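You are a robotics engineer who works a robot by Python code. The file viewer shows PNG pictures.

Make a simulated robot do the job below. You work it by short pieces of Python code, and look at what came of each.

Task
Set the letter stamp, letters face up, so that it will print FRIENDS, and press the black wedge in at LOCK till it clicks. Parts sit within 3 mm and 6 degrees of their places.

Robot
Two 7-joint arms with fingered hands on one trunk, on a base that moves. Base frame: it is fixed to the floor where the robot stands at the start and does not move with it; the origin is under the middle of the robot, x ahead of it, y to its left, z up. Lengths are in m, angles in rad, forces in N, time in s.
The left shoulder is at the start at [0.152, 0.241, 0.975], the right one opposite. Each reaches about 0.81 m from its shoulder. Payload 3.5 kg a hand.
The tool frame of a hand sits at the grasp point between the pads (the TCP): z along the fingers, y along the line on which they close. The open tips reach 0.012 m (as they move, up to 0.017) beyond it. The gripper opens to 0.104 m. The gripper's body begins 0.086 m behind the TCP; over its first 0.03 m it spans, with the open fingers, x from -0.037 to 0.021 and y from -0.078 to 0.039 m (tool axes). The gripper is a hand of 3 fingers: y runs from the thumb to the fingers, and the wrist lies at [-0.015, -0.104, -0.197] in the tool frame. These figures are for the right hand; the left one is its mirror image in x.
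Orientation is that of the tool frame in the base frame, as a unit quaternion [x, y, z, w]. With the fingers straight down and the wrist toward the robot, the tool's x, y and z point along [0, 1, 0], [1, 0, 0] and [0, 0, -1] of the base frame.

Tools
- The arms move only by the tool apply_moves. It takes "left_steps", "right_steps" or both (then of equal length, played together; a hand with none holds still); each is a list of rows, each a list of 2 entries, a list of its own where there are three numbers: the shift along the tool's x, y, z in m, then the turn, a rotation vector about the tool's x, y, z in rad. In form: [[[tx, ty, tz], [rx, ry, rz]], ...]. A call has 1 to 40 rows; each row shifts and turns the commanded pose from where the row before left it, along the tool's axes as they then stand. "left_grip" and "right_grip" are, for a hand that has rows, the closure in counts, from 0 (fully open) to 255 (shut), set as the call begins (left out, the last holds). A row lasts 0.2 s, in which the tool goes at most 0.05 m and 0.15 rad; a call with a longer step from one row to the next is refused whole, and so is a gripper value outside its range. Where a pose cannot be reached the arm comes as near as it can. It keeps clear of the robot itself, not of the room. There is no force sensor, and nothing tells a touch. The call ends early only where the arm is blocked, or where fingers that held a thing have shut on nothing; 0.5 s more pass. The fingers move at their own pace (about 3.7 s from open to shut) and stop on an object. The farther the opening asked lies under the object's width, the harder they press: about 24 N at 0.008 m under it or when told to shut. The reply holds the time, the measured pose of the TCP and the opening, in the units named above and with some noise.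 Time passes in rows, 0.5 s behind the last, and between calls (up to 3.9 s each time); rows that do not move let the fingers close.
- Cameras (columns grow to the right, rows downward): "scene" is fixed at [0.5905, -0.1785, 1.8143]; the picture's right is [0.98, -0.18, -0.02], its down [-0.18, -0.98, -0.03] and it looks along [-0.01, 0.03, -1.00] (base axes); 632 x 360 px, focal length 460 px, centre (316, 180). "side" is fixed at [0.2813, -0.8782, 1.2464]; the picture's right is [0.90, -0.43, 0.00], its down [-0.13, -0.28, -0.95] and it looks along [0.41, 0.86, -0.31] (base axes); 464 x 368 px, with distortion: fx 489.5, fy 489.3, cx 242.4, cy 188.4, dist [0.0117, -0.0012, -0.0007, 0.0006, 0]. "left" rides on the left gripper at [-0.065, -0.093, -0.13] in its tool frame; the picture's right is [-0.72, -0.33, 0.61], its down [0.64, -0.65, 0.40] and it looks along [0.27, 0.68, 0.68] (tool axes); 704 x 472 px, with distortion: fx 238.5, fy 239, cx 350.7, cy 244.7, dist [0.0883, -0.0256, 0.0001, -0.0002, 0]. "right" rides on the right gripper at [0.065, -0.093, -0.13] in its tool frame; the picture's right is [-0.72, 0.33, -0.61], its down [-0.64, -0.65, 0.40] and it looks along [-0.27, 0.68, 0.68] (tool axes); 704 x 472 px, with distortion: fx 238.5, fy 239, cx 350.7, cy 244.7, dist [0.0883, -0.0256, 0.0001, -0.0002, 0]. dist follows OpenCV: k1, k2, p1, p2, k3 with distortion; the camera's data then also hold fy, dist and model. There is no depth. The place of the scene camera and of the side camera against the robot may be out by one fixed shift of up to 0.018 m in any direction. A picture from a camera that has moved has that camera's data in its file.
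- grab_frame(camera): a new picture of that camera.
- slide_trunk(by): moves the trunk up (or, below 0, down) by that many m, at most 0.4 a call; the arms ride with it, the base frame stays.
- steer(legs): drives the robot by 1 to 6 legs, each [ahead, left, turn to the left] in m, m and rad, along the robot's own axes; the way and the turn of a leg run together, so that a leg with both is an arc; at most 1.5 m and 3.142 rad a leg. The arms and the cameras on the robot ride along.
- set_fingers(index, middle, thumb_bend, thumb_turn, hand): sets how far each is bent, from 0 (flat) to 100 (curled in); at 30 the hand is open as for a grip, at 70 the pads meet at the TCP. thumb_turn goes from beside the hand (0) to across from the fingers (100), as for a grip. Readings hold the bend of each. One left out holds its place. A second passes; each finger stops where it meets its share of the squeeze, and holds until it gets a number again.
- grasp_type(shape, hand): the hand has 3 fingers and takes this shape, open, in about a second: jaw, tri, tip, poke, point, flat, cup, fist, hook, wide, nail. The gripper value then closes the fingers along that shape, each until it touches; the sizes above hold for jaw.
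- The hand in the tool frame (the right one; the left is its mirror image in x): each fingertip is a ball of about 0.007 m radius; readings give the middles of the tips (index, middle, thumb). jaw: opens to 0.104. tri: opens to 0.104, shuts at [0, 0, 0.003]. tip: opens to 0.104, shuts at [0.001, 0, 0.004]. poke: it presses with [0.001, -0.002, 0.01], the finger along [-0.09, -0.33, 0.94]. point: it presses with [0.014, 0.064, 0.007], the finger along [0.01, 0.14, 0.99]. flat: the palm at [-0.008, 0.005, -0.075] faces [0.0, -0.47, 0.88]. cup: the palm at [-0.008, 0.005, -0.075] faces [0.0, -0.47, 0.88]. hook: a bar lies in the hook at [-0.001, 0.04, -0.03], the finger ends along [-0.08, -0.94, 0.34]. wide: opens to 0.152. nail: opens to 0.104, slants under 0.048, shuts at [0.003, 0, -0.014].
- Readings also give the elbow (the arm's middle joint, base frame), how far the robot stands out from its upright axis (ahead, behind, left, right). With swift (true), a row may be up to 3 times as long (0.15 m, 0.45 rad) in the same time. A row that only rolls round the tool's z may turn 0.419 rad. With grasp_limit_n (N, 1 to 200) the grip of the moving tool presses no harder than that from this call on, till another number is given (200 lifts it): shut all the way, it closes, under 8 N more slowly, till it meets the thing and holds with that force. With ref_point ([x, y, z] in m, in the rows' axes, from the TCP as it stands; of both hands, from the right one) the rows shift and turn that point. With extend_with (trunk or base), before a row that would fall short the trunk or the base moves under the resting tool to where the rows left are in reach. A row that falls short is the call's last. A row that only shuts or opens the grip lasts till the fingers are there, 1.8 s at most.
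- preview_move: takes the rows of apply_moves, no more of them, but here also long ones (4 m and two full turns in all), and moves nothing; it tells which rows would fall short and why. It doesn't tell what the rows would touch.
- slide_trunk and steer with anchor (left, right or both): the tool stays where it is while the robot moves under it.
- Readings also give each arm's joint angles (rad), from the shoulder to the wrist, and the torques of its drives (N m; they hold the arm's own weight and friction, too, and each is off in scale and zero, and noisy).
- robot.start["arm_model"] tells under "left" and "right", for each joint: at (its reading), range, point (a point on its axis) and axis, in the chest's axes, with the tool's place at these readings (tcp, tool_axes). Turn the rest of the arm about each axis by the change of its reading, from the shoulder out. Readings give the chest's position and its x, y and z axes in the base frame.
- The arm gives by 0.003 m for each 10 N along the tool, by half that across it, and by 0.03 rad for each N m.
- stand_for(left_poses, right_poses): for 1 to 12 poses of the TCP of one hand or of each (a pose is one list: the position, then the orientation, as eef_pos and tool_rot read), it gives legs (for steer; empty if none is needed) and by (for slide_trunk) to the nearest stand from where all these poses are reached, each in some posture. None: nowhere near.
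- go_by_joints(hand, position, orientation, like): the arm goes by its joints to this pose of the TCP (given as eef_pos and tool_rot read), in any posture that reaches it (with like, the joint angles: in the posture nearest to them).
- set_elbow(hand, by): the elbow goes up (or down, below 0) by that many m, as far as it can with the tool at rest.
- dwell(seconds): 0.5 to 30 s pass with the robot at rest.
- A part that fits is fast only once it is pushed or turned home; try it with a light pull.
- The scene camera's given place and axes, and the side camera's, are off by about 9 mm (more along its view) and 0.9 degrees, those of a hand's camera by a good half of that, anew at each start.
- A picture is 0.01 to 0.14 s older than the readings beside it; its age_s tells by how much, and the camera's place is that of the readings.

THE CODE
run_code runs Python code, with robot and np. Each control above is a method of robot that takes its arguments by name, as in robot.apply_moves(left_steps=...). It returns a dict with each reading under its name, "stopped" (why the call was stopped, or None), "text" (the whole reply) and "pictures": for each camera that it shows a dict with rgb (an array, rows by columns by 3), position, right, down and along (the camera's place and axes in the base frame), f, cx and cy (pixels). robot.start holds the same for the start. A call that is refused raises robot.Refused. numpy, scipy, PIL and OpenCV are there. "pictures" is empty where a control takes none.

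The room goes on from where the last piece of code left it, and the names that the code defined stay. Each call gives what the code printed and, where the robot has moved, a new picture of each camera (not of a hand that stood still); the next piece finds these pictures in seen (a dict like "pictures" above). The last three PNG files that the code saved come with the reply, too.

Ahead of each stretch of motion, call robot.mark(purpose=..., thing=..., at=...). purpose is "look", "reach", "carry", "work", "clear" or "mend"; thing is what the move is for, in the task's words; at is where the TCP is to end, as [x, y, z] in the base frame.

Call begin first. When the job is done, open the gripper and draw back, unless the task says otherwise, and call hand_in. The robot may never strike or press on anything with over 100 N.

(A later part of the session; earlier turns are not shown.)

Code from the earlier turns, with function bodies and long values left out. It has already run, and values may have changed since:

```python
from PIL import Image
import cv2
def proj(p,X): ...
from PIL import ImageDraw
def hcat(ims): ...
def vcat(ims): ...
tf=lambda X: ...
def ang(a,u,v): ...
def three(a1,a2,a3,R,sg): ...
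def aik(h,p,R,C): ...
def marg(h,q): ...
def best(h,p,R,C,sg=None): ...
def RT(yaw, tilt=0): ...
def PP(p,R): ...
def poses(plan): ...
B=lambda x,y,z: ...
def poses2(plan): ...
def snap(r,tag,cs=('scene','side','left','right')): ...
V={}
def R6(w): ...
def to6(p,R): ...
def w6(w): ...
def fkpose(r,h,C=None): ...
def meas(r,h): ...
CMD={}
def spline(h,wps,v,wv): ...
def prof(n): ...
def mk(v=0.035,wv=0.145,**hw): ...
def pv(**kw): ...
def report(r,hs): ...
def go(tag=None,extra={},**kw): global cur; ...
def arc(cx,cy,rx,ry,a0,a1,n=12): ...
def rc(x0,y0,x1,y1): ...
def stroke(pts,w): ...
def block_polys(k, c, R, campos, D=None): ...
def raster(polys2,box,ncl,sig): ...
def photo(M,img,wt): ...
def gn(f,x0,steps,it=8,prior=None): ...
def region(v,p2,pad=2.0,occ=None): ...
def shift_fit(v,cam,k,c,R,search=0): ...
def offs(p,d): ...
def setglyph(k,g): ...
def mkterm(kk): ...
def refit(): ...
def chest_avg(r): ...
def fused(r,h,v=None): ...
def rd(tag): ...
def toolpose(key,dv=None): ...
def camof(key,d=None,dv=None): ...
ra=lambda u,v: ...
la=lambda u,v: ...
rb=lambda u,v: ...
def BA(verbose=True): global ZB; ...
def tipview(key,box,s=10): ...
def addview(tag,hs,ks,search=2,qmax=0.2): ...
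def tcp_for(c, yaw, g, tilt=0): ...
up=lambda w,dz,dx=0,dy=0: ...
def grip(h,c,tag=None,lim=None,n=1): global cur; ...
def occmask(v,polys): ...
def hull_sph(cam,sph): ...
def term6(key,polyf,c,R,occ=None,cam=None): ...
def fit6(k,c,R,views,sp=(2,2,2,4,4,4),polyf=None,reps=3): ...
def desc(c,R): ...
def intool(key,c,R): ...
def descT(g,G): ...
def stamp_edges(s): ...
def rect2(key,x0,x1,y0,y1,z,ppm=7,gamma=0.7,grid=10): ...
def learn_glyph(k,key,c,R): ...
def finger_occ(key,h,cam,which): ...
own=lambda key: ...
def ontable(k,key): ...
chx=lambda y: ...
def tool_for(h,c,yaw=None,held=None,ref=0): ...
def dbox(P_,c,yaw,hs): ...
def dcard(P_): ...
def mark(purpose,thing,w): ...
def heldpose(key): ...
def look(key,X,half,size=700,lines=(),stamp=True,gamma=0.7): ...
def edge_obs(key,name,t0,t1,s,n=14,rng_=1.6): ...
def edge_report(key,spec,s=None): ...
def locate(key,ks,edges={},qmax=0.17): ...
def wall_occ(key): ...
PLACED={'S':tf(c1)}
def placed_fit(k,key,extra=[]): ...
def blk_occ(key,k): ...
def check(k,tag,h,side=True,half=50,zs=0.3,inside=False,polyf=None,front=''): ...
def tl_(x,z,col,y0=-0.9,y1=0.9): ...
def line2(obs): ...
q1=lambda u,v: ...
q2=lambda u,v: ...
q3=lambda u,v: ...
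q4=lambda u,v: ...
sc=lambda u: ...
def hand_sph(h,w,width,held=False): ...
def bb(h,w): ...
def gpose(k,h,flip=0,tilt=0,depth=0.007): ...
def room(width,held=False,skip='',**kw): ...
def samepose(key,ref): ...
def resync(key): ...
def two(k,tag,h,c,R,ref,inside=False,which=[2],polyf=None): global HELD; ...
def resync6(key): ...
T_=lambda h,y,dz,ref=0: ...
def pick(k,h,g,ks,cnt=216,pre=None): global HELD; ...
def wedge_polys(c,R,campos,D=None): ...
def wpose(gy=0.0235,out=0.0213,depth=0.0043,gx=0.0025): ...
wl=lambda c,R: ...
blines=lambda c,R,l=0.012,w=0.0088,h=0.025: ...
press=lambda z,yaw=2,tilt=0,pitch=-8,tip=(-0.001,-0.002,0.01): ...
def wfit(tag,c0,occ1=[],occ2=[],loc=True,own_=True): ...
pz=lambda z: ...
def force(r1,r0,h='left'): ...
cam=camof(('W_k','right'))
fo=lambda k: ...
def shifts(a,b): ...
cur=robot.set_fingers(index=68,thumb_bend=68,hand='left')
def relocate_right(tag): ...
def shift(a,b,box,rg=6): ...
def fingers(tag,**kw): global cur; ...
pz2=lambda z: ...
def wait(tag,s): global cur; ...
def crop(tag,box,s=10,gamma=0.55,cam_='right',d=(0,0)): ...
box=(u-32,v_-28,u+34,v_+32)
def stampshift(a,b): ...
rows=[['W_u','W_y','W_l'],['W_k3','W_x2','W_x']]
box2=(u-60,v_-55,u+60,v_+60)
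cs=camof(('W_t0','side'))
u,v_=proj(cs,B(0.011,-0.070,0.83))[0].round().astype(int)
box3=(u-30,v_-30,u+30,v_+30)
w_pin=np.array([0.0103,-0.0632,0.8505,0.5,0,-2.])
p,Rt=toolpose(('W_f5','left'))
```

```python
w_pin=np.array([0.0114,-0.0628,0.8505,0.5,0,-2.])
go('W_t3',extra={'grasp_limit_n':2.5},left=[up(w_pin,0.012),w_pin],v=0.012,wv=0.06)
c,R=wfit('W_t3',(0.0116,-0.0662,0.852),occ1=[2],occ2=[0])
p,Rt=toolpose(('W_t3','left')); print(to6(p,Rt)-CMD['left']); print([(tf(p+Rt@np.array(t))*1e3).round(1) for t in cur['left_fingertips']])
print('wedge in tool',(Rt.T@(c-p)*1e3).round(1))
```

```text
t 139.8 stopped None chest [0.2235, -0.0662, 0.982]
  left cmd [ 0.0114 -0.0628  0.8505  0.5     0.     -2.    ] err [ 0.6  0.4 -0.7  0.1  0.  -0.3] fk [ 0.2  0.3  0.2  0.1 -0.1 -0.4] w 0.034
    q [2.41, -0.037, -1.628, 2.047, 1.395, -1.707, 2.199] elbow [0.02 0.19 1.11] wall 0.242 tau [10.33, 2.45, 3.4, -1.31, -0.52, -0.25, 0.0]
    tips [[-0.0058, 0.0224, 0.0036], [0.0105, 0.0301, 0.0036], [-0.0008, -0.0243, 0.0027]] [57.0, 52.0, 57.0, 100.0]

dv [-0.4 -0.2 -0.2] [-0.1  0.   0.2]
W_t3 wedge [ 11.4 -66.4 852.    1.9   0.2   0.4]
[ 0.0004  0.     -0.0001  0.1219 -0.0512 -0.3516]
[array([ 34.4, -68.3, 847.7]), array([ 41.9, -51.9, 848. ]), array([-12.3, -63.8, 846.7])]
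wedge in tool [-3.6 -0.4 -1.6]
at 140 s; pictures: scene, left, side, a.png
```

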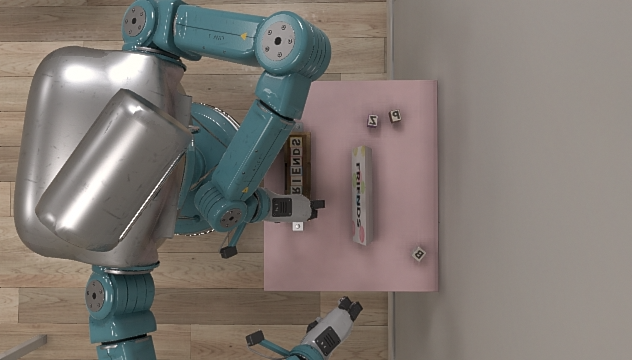

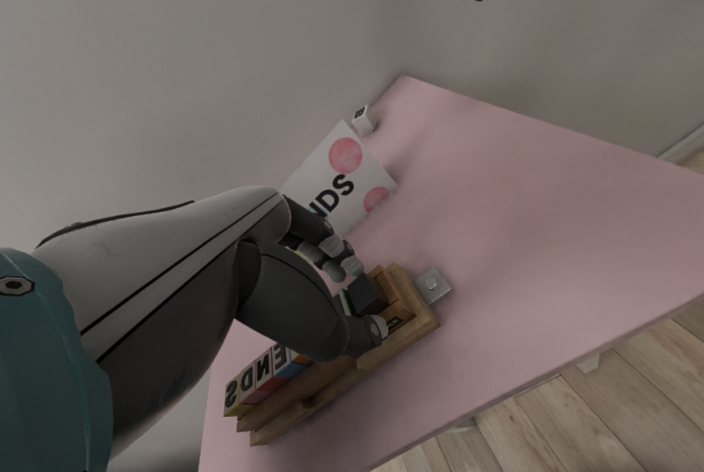

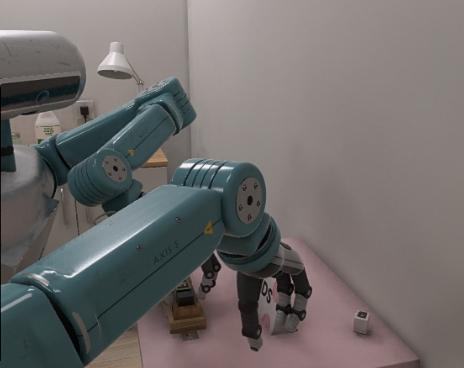

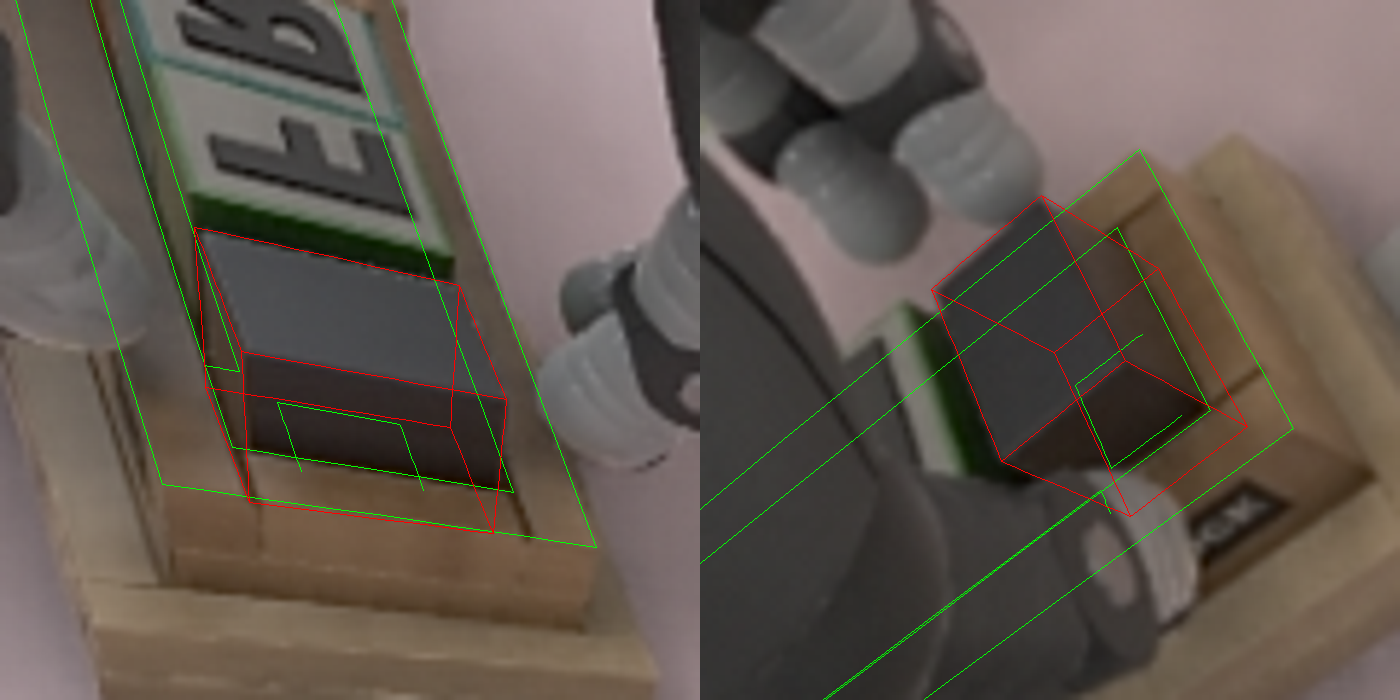

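```python
mark('work','black wedge',up(w_pin,0.002))
fingers('W_t4',index=65,thumb_bend=62.5)
print(force(cur,rd('W_t3')).round(1))
shifts('W_t3','W_t4')
hcat([crop(t,box2,7,gamma=0.7) for t in ['W_t3','W_t4']]).save('a.png')
```

```text
t 141.1 stopped None chest [0.2234, -0.0662, 0.982]
  left cmd [ 0.0114 -0.0628  0.8505  0.5     0.     -2.    ] err [ 0.3  0.5 -0.5  0.1  0.  -0.3] fk [-0.5  0.7 -0.1  0.   0.  -0.3] w 0.025
    q [2.41, -0.037, -1.628, 2.049, 1.396, -1.707, 2.199] elbow [0.02 0.19 1.11] wall 0.242 tau [10.74, 2.74, 3.42, -1.71, -0.57, -0.44, -0.03]
    tips [[-0.0056, 0.0204, 0.0044], [0.0105, 0.0301, 0.0036], [0.0001, -0.0187, 0.0025]] [60.0, 52.0, 62.0, 100.0]
[0.5 0.5 0.8]
  wedge top corner (array([-0.6, -0.1]), 0.93)
  stamp corner (array([0.6, 2.7]), 0.82)
  stamp corner near (array([0.7, 1.6]), 0.7)
  cradle corner (array([-0.2,  0.1]), 0.99)
  cradle corner near (array([0. , 0.1]), 0.94)
at 141 s; pictures: scene, left, side, a.png
```

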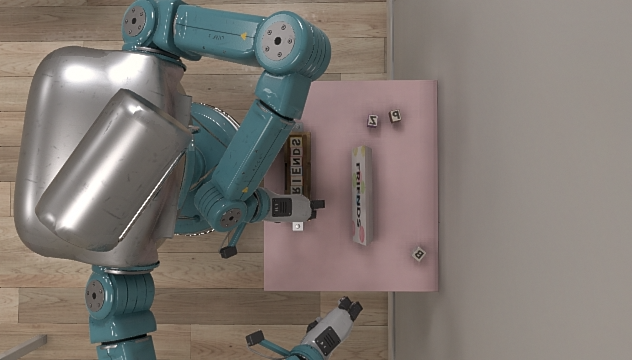

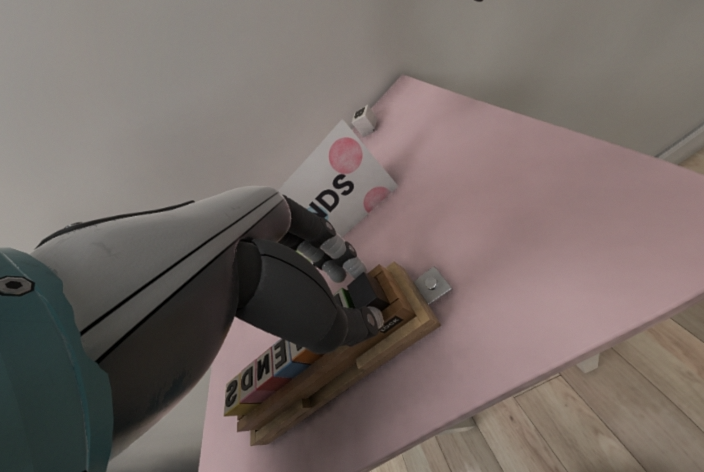

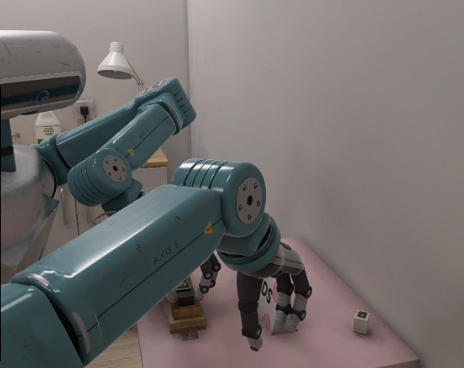

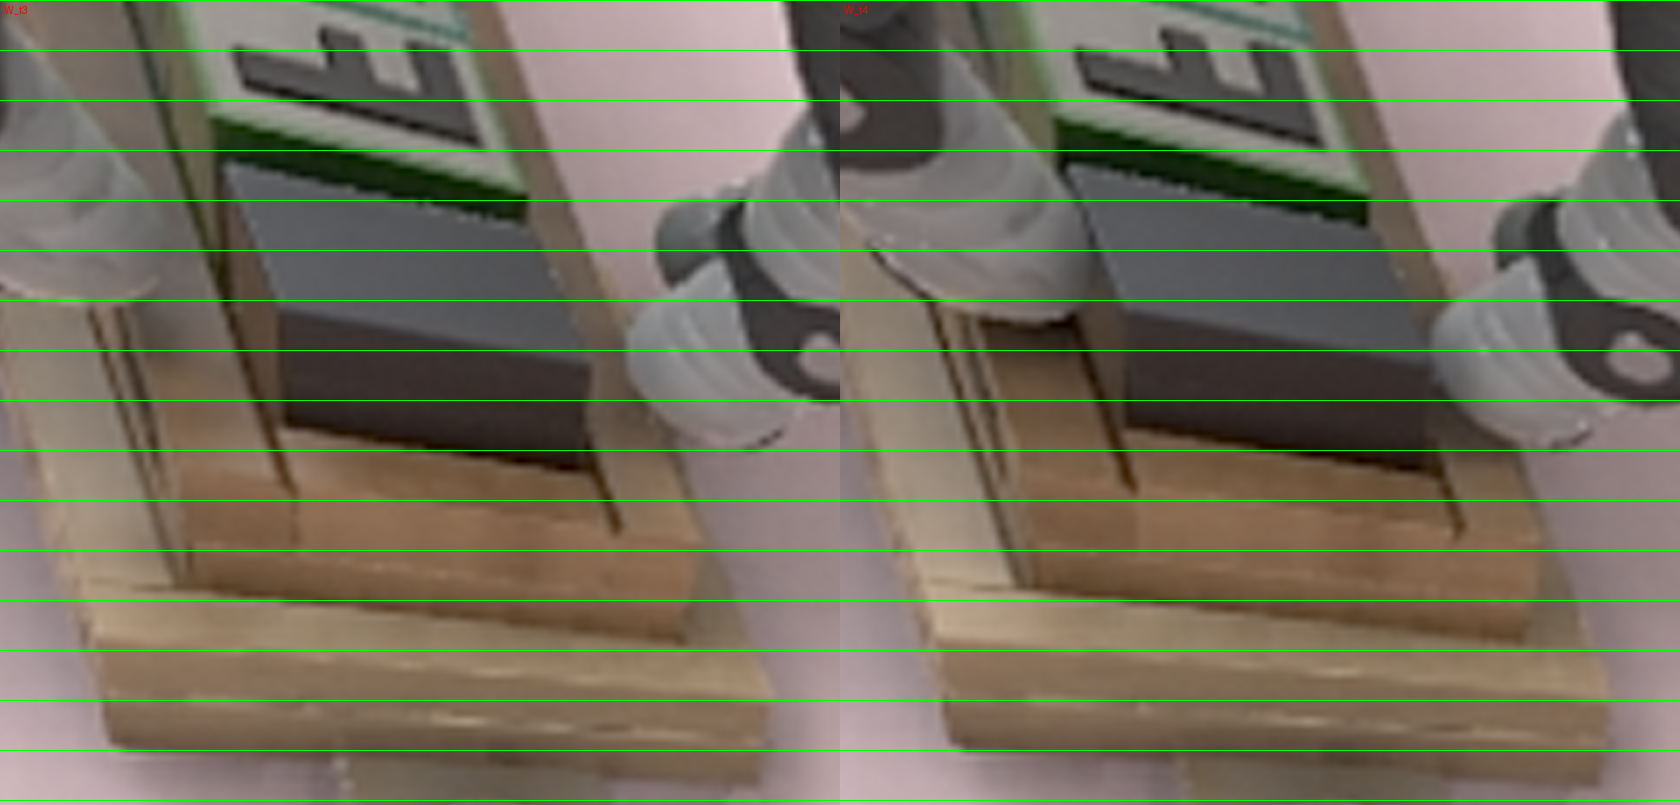

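```python
wait('W_t5',0.5)
print(force(cur,rd('W_t3')).round(1))
hcat([crop(t,box2,5.3,gamma=0.7) for t in ['W_t3','W_t4','W_t5']]).save('a.png')
cs=camof(('W_t0','side')); 
hcat([crop(t,box3,10,gamma=0.7,cam_='side') for t in ['W_t3','W_t4','W_t5']]).save('b.png')
```

```text
t 141.6 stopped None chest [0.2236, -0.0662, 0.982]
  left cmd [ 0.0114 -0.0628  0.8505  0.5     0.     -2.    ] err [ 0.7  0.5 -0.5  0.1  0.  -0.3] fk [ 0.1  0.5  0.1  0.1 -0.  -0.3] w 0.0248
    q [2.41, -0.037, -1.628, 2.047, 1.396, -1.707, 2.199] elbow [0.02 0.19 1.11] wall 0.242 tau [10.42, 2.94, 3.4, -1.57, -0.48, -0.28, -0.05]
    tips [[-0.0053, 0.0193, 0.0042], [0.0105, 0.0301, 0.0036], [0.0012, -0.0212, 0.0034]] [61.0, 52.0, 61.0, 100.0]
[0.1 0.2 0.1]
at 142 s; pictures: scene, side, a.png, b.png
```

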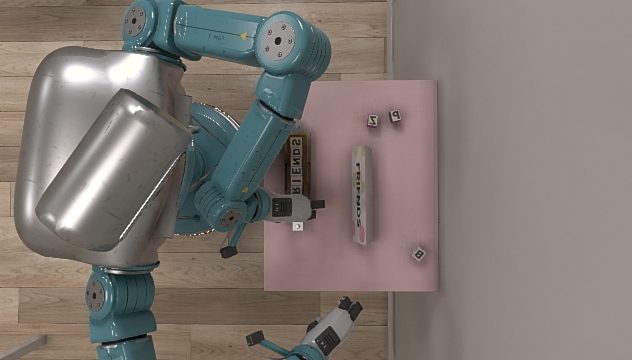

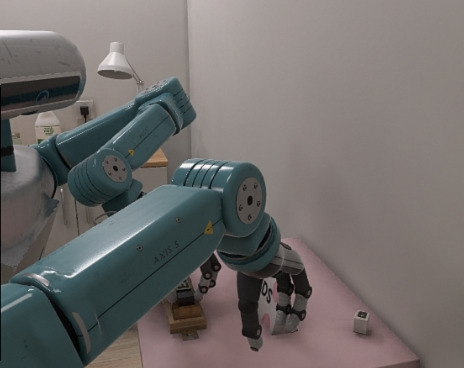

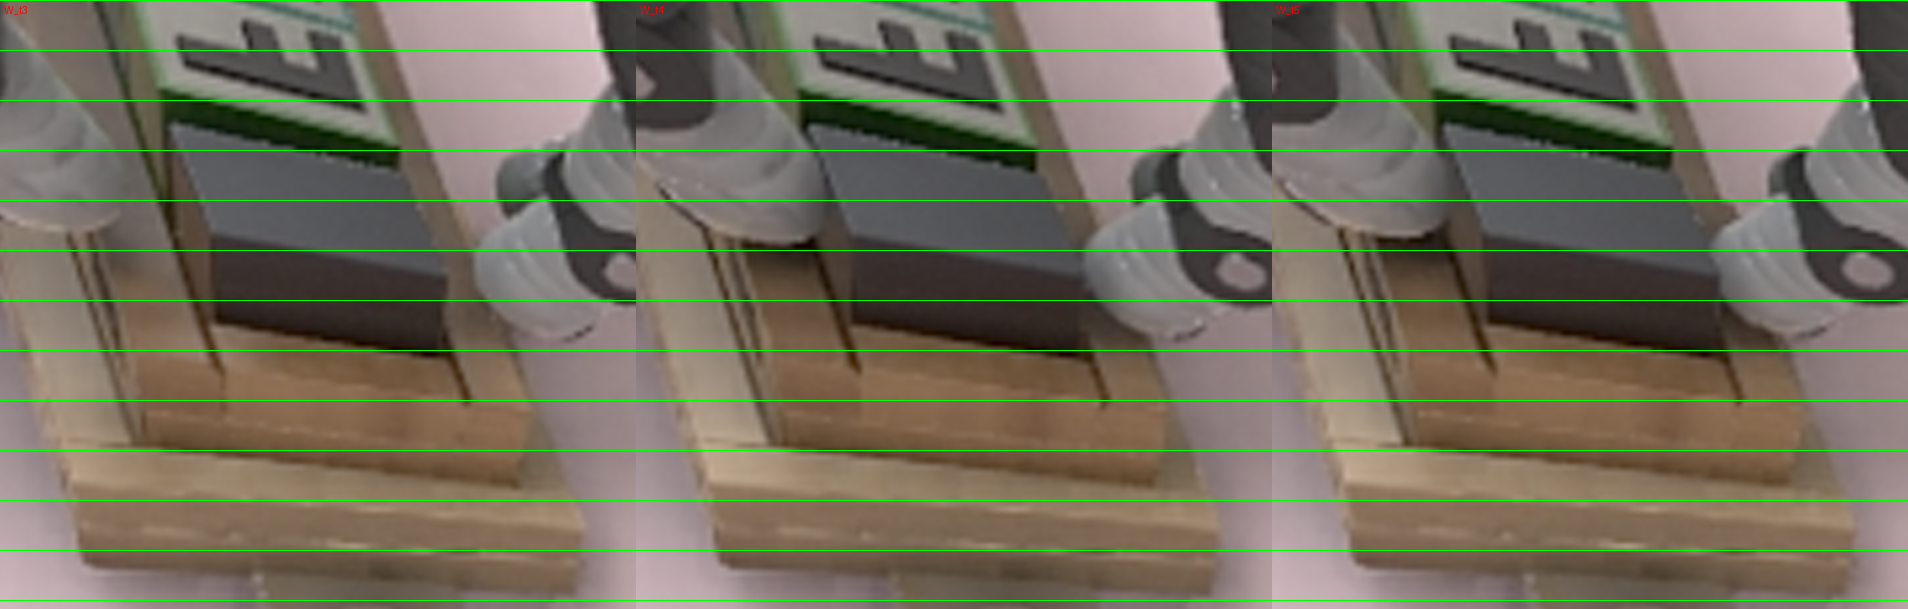

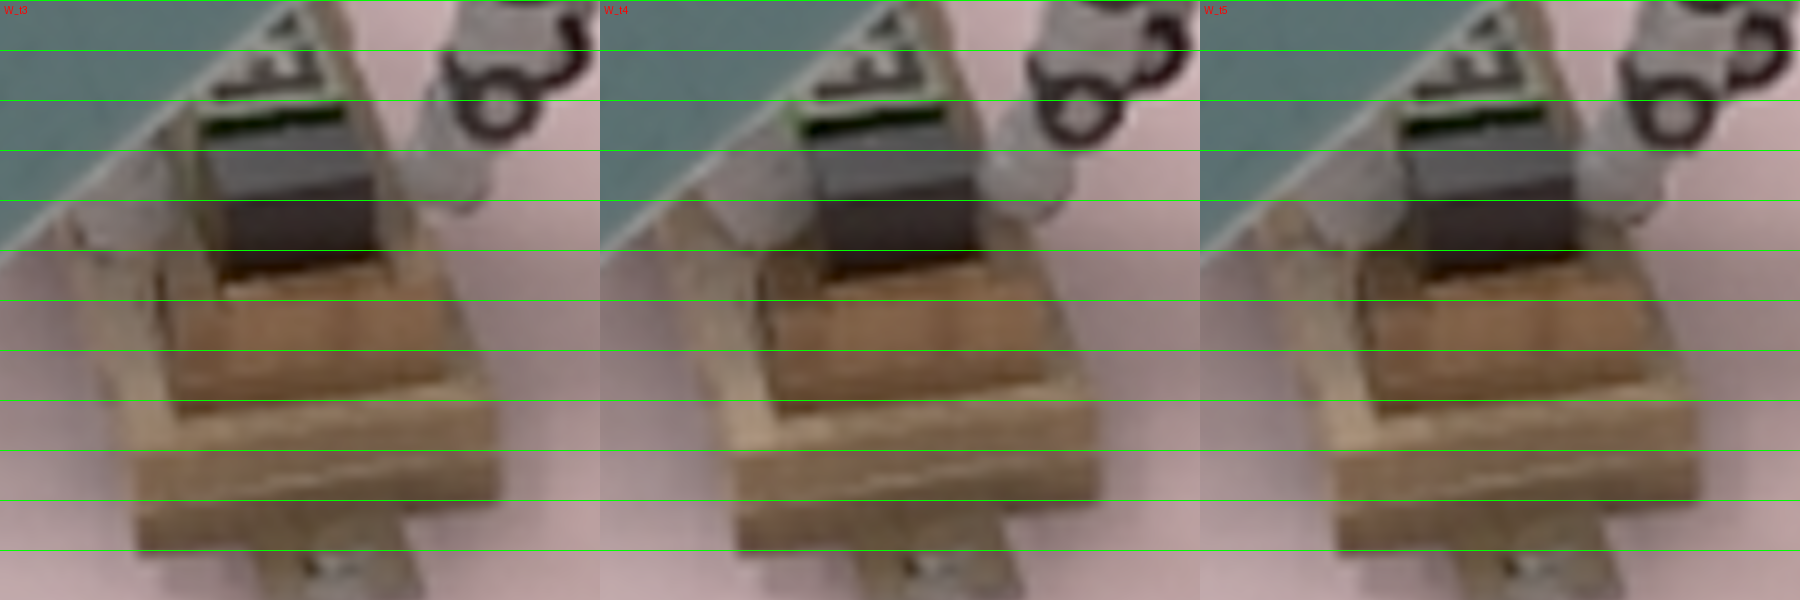

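```python
wait('W_t6',0.8)
print(force(cur,rd('W_t3')).round(1))
hcat([crop(t,box2,5.3,gamma=0.7) for t in ['W_t4','W_t5','W_t6']]).save('a.png')
```

```text
t 142.4 stopped None chest [0.2235, -0.0662, 0.982]
  left cmd [ 0.0114 -0.0628  0.8505  0.5     0.     -2.    ] err [ 0.6  0.5 -0.5  0.1  0.  -0.3] fk [-0.4  0.7 -0.1  0.   0.  -0.3] w 0.0232
    q [2.41, -0.037, -1.628, 2.049, 1.396, -1.707, 2.199] elbow [0.03 0.2  1.11] wall 0.242 tau [10.52, 2.84, 3.4, -1.59, -0.46, -0.25, -0.04]
    tips [[-0.0057, 0.0179, 0.0045], [0.0105, 0.0301, 0.0036], [-0.0004, -0.0189, 0.0031]] [61.0, 52.0, 62.0, 100.0]
[-0.   0.1  0.1]
at 142 s; pictures: scene, side, a.png
```

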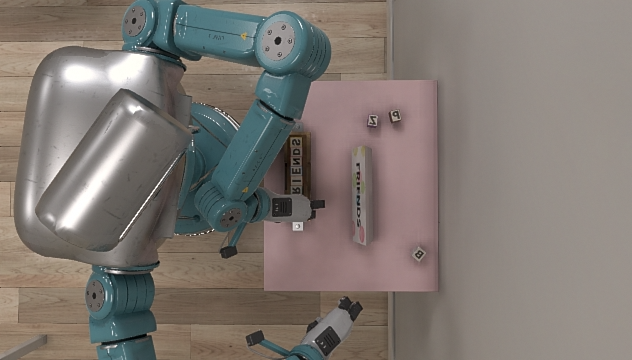

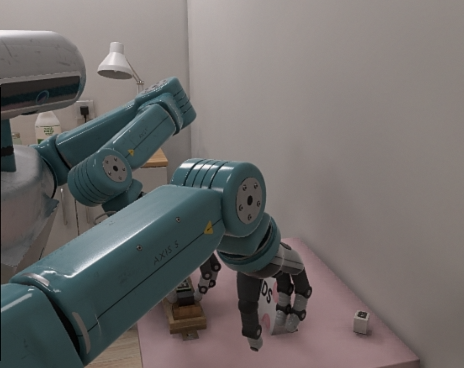

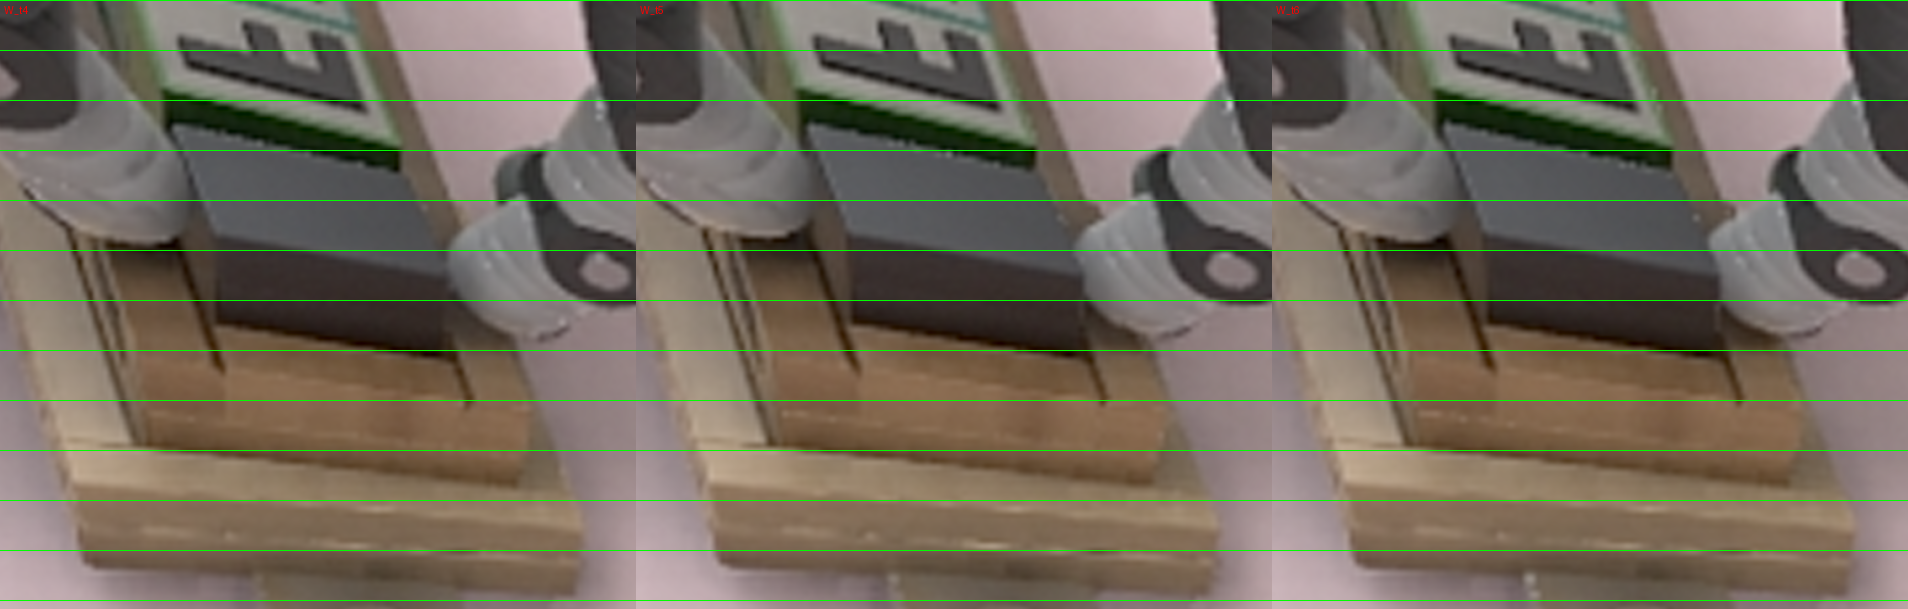

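```python
go('W_t7',left=[up(w_pin,0.0025)],v=0.0015,wv=0.05)
print(force(cur,rd('W_t6')).round(1))
shifts('W_t6','W_t7')
hcat([crop(t,box2,7,gamma=0.7) for t in ['W_t6','W_t7']]).save('a.png')
hcat([crop(t,box3,10,gamma=0.7,cam_='side') for t in ['W_t6','W_t7']]).save('b.png')
```

```text
t 143.3 stopped None chest [0.2236, -0.0662, 0.982]
  left cmd [ 0.0114 -0.0628  0.853   0.5     0.     -2.    ] err [ 0.   1.8 -0.3  0.1  0.  -0.3] fk [-0.   0.6 -0.   0.1 -0.1 -0.4] w 0.0234
    q [2.414, -0.035, -1.623, 2.047, 1.4, -1.709, 2.196] elbow [0.03 0.19 1.11] wall 0.242 tau [10.97, 3.24, 3.82, -1.79, -0.4, -0.34, -0.07]
    tips [[-0.0057, 0.0179, 0.0045], [0.0105, 0.0301, 0.0036], [-0.0008, -0.0199, 0.003]] [61.0, 52.0, 61.0, 100.0]
[-0.7  0.6  1.6]
  wedge top corner (array([-0.3, -0.4]), 0.99)
  stamp corner (array([ 0.1, -0.2]), 0.98)
  stamp corner near (array([ 0. , -0.1]), 0.97)
  cradle corner (array([ 0. , -0.3]), 1.0)
  cradle corner near (array([ 0. , -0.1]), 1.0)
at 143 s; pictures: scene, side, a.png, b.png
```

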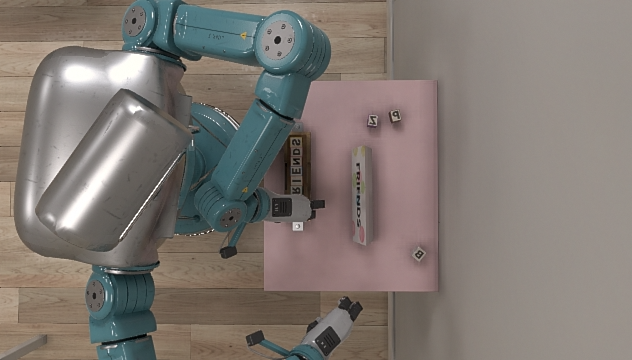

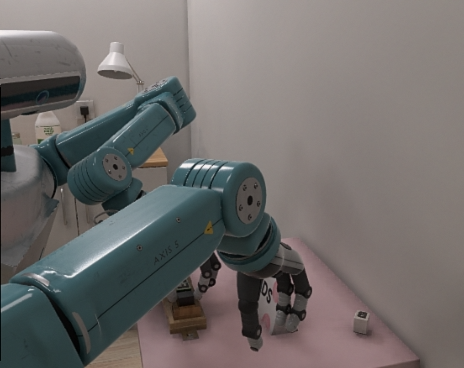

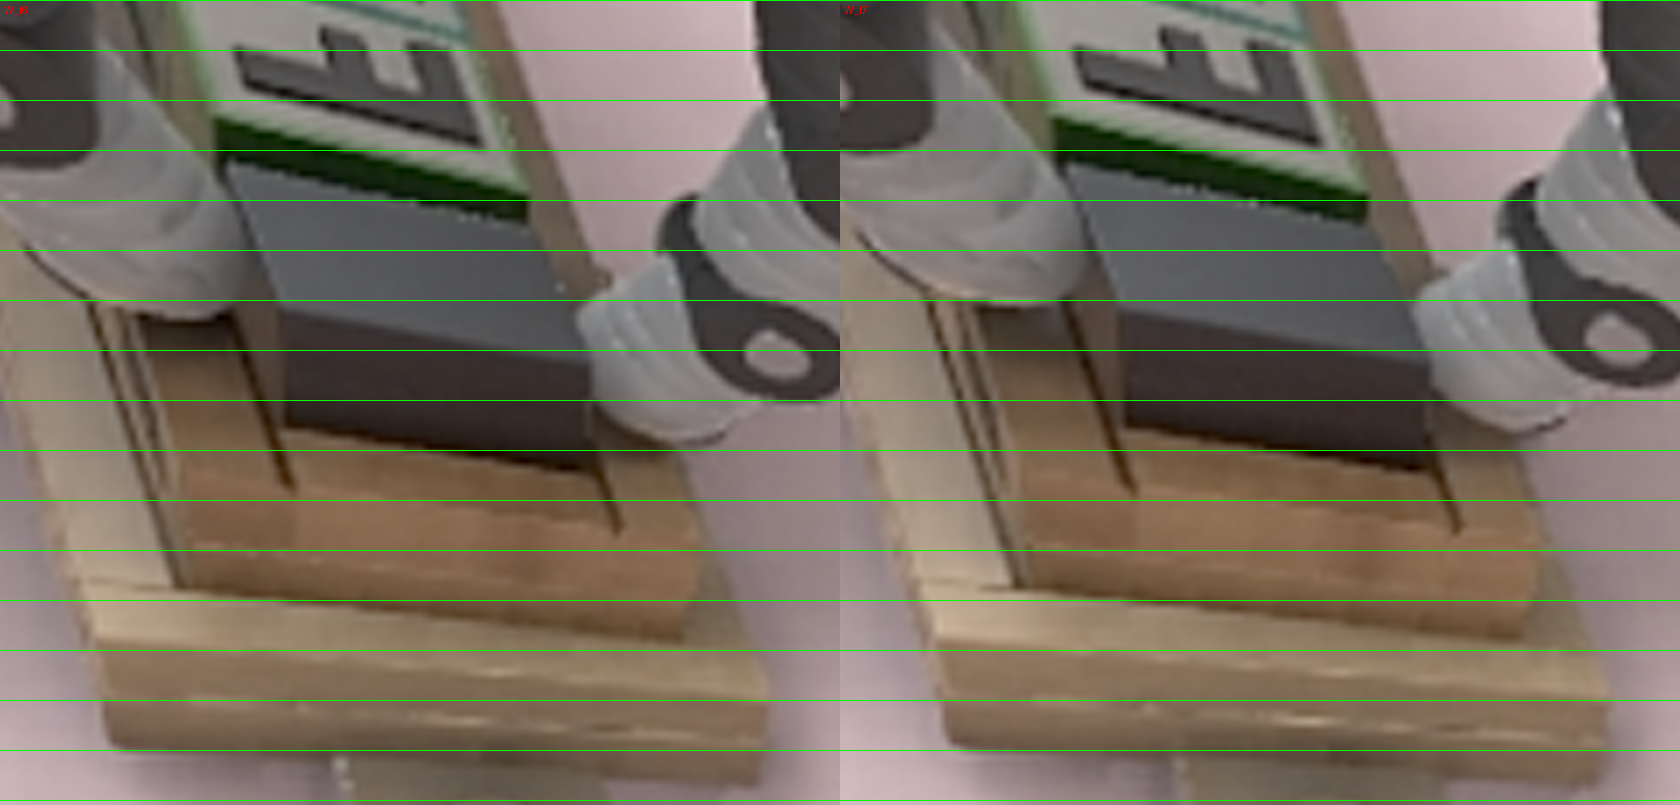

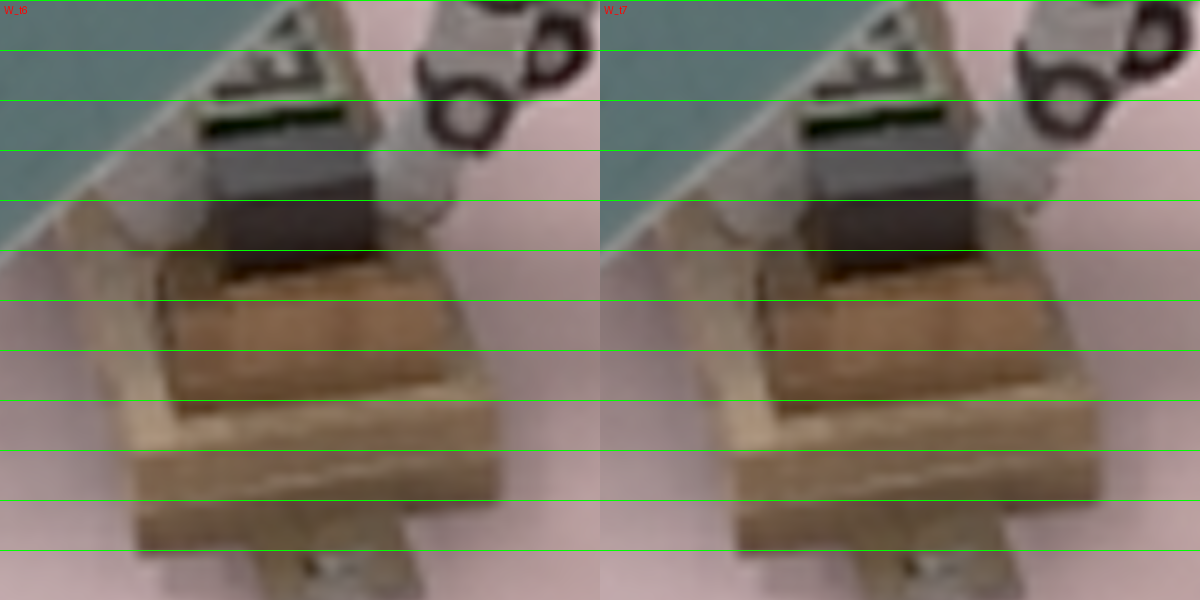

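```python
w_end=np.array([0.03,0.12,0.97,-25,0,0])
path=[up(CMD['left'],0.035),np.array([0.012,-0.03,0.935,-4,0,-1]),w_end]
room(0.104,left=path); pv(left=path); print(PLACED)
```

```text
left 10 rows, room mm {'stamp': 32, 'f': 39, 'other': 99}
10 rows: left hand would fall short: row 5, 6, 7, 8, 9, 10 (row 5: the arm would meet the robot's body; short by 0.011 m and 0.017 rad; another posture of the arm reaches the last pose; with extend_with the robot looks for a place from which the rows are in reach)
left fingertips at the last pose, as now bent (base frame): [[0.562, -0.052, 0.966], [0.582, -0.045, 0.966], [0.535, -0.025, 0.966]]
{'S': array([0.0107, 0.0759, 0.8541]), 'D': array([0.0111, 0.056 , 0.8543]), 'N': array([0.0109, 0.035 , 0.8542]), 'E': array([0.0108, 0.0148, 0.8547]), 'I': array([ 0.0104, -0.0045,  0.855 ]), 'R': array([ 0.0112, -0.0245,  0.8542]), 'F': array([ 0.0112, -0.0442,  0.8542])}
at 143 s; pictures: scene, side
```

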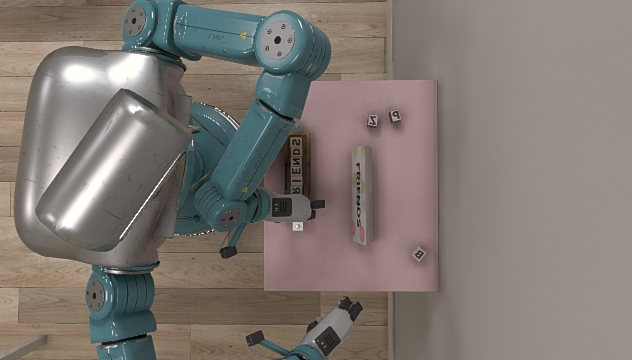

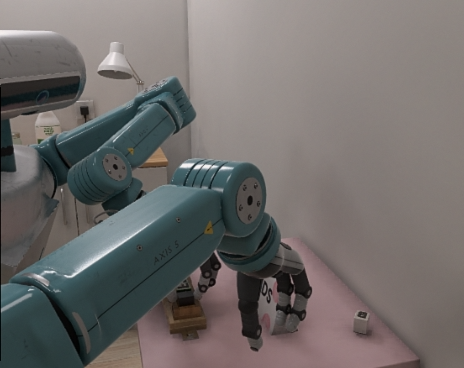

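```python
w_end=np.array([0.09,0.18,0.93,-55,0,0])
path=[up(CMD['left'],0.03),np.array([0.03,0.0,0.915,-18,0,-1]),w_end]
room(0.104,left=path); room(0.05,left=path); pv(left=path)
```

```text
left 13 rows, room mm {'stamp': 32, 'f': 39, 'other': 102}
left 13 rows, room mm {'stamp': 11, 'i': 34, 'r': 18, 'f': 12, 'other': 102}
13 rows: every row is in reach
left fingertips at the last pose, as now bent (base frame): [[0.623, -0.007, 0.925], [0.643, -0.011, 0.925], [0.612, 0.03, 0.926]]
at 143 s; pictures: scene, side
```

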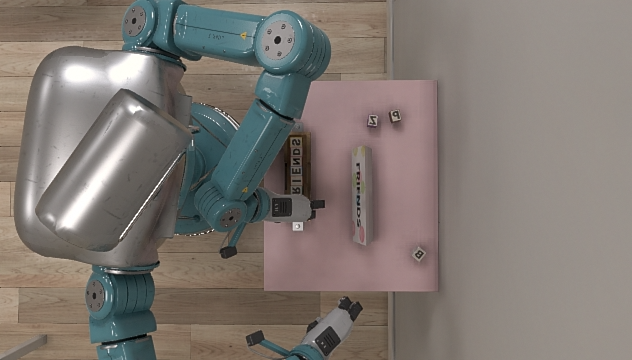

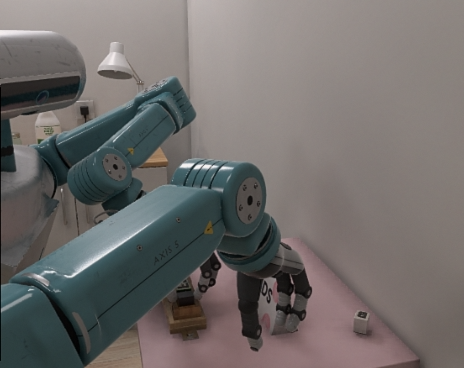

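```python
mark('clear','black wedge',w_end)
fingers('W_e0',index=45,middle=45,thumb_bend=45)
shifts('W_t3','W_e0')
hcat([crop(t,box,8,d=stampshift('W_k3',t)) for t in ['W_k3','W_t3','W_e0']]).save('b.png')
```

```text
t 144.6 stopped None chest [0.2235, -0.0662, 0.982]
  left cmd [ 0.0114 -0.0628  0.853   0.5     0.     -2.    ] err [-0.   1.6 -0.1  0.1  0.  -0.3] fk [-0.1  0.6  0.   0.1 -0.1 -0.4] w 0.0452
    q [2.414, -0.035, -1.623, 2.047, 1.4, -1.709, 2.196] elbow [0.03 0.19 1.11] wall 0.242 tau [10.43, 2.66, 3.51, -1.68, -0.45, -0.3, -0.03]
    tips [[-0.006, 0.0266, 0.0047], [0.0107, 0.0373, 0.0041], [-0.0016, -0.0318, 0.0031]] [54.0, 47.0, 53.0, 100.0]
  wedge top corner (array([-0.1, -0.1]), 0.98)
  stamp corner (array([ 0.1, -0.2]), 0.95)
  stamp corner near (array([ 0.1, -1.6]), 0.78)
  cradle corner (array([ 0. , -0.1]), 1.0)
  cradle corner near (array([0.6, 0.3]), 0.84)
at 145 s; pictures: scene, left, side, b.png
```

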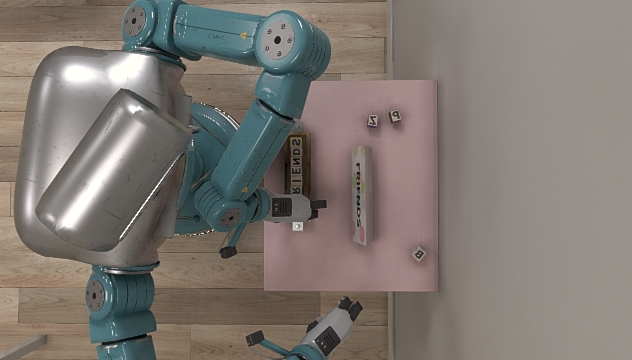

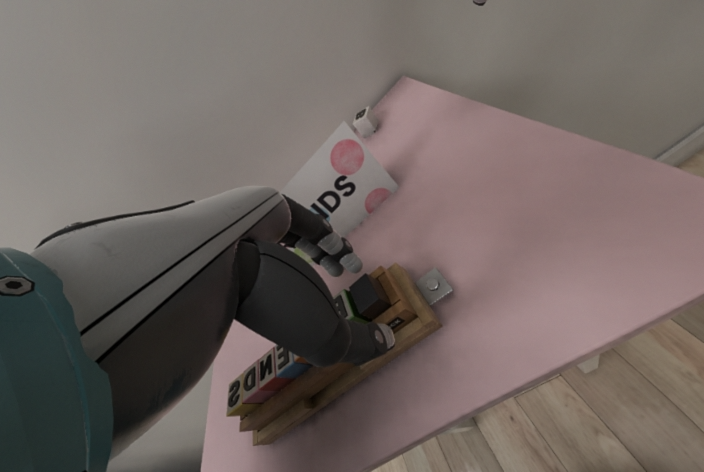

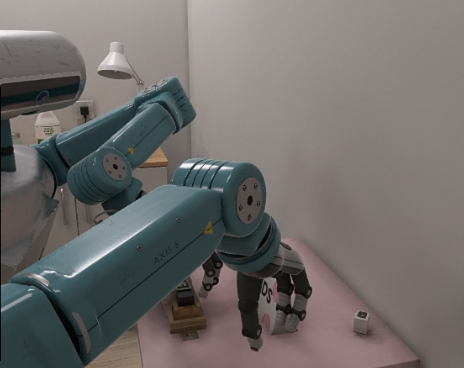

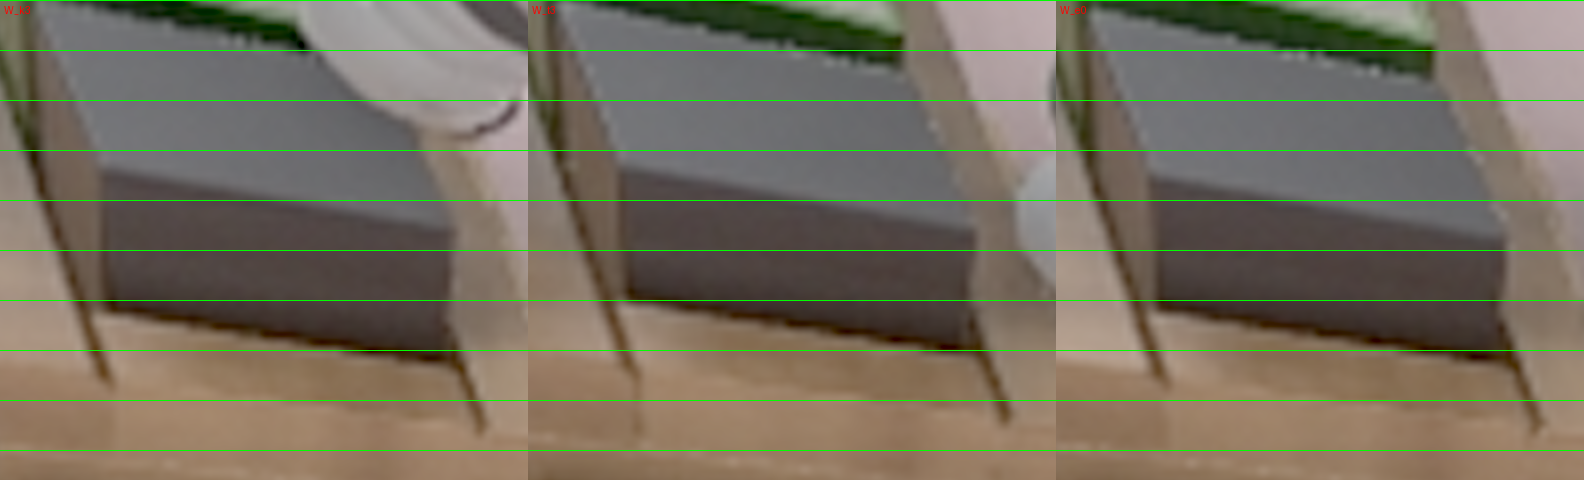

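```python
go('END',left=path)
shifts('W_f5','END')
samepose(('END','right'),('W_h','right'))
hcat([crop(t,box,8,d=stampshift('W_u2',t)) for t in ['W_u2','W_f5','END']]).save('b.png')
vcat([rect2(('END',c_),-25,50,-105,115,854.3,ppm=6) for c_ in ['scene','left','right']]).save('a.png')
hcat([look(('END','right'),B(0.011,-0.03,0.845),110,700,stamp=False),look(('END','side'),B(0.011,0.0,0.845),60,700,stamp=False)]).save('c.png')
```

```text
t 147.7 stopped None chest [0.2236, -0.0658, 0.9817]
  left cmd [  0.09   0.18   0.93 -55.     0.     0.  ] err [-0.5  1.  -0.9  0.3 -0.1 -0.4] fk [-0.2  1.6 -0.6  0.3 -0.3 -0.4] w 0.0651
    q [2.199, 1.157, -1.274, 2.19, 1.792, -1.299, 0.293] elbow [-0.06  0.51  1.02] wall 0.216 tau [8.55, -1.82, 3.78, -1.59, -0.03, 0.71, -0.02]
    tips [[-0.0062, 0.0386, 0.0038], [0.0112, 0.0388, 0.004], [0.0003, -0.0411, 0.0039]] [45.0, 45.0, 43.0, 99.0]
  wedge top corner (array([ 0.1, -0.1]), 0.99)
  stamp corner (array([-0.2, -0.2]), 0.89)
  stamp corner near (array([ 0.2, -0.2]), 0.96)
  cradle corner (array([-0.1, -0.2]), 0.98)
  cradle corner near (array([ 0. , -0.2]), 0.98)
at 148 s; pictures: scene, left, side, b.png, a.png, c.png
```

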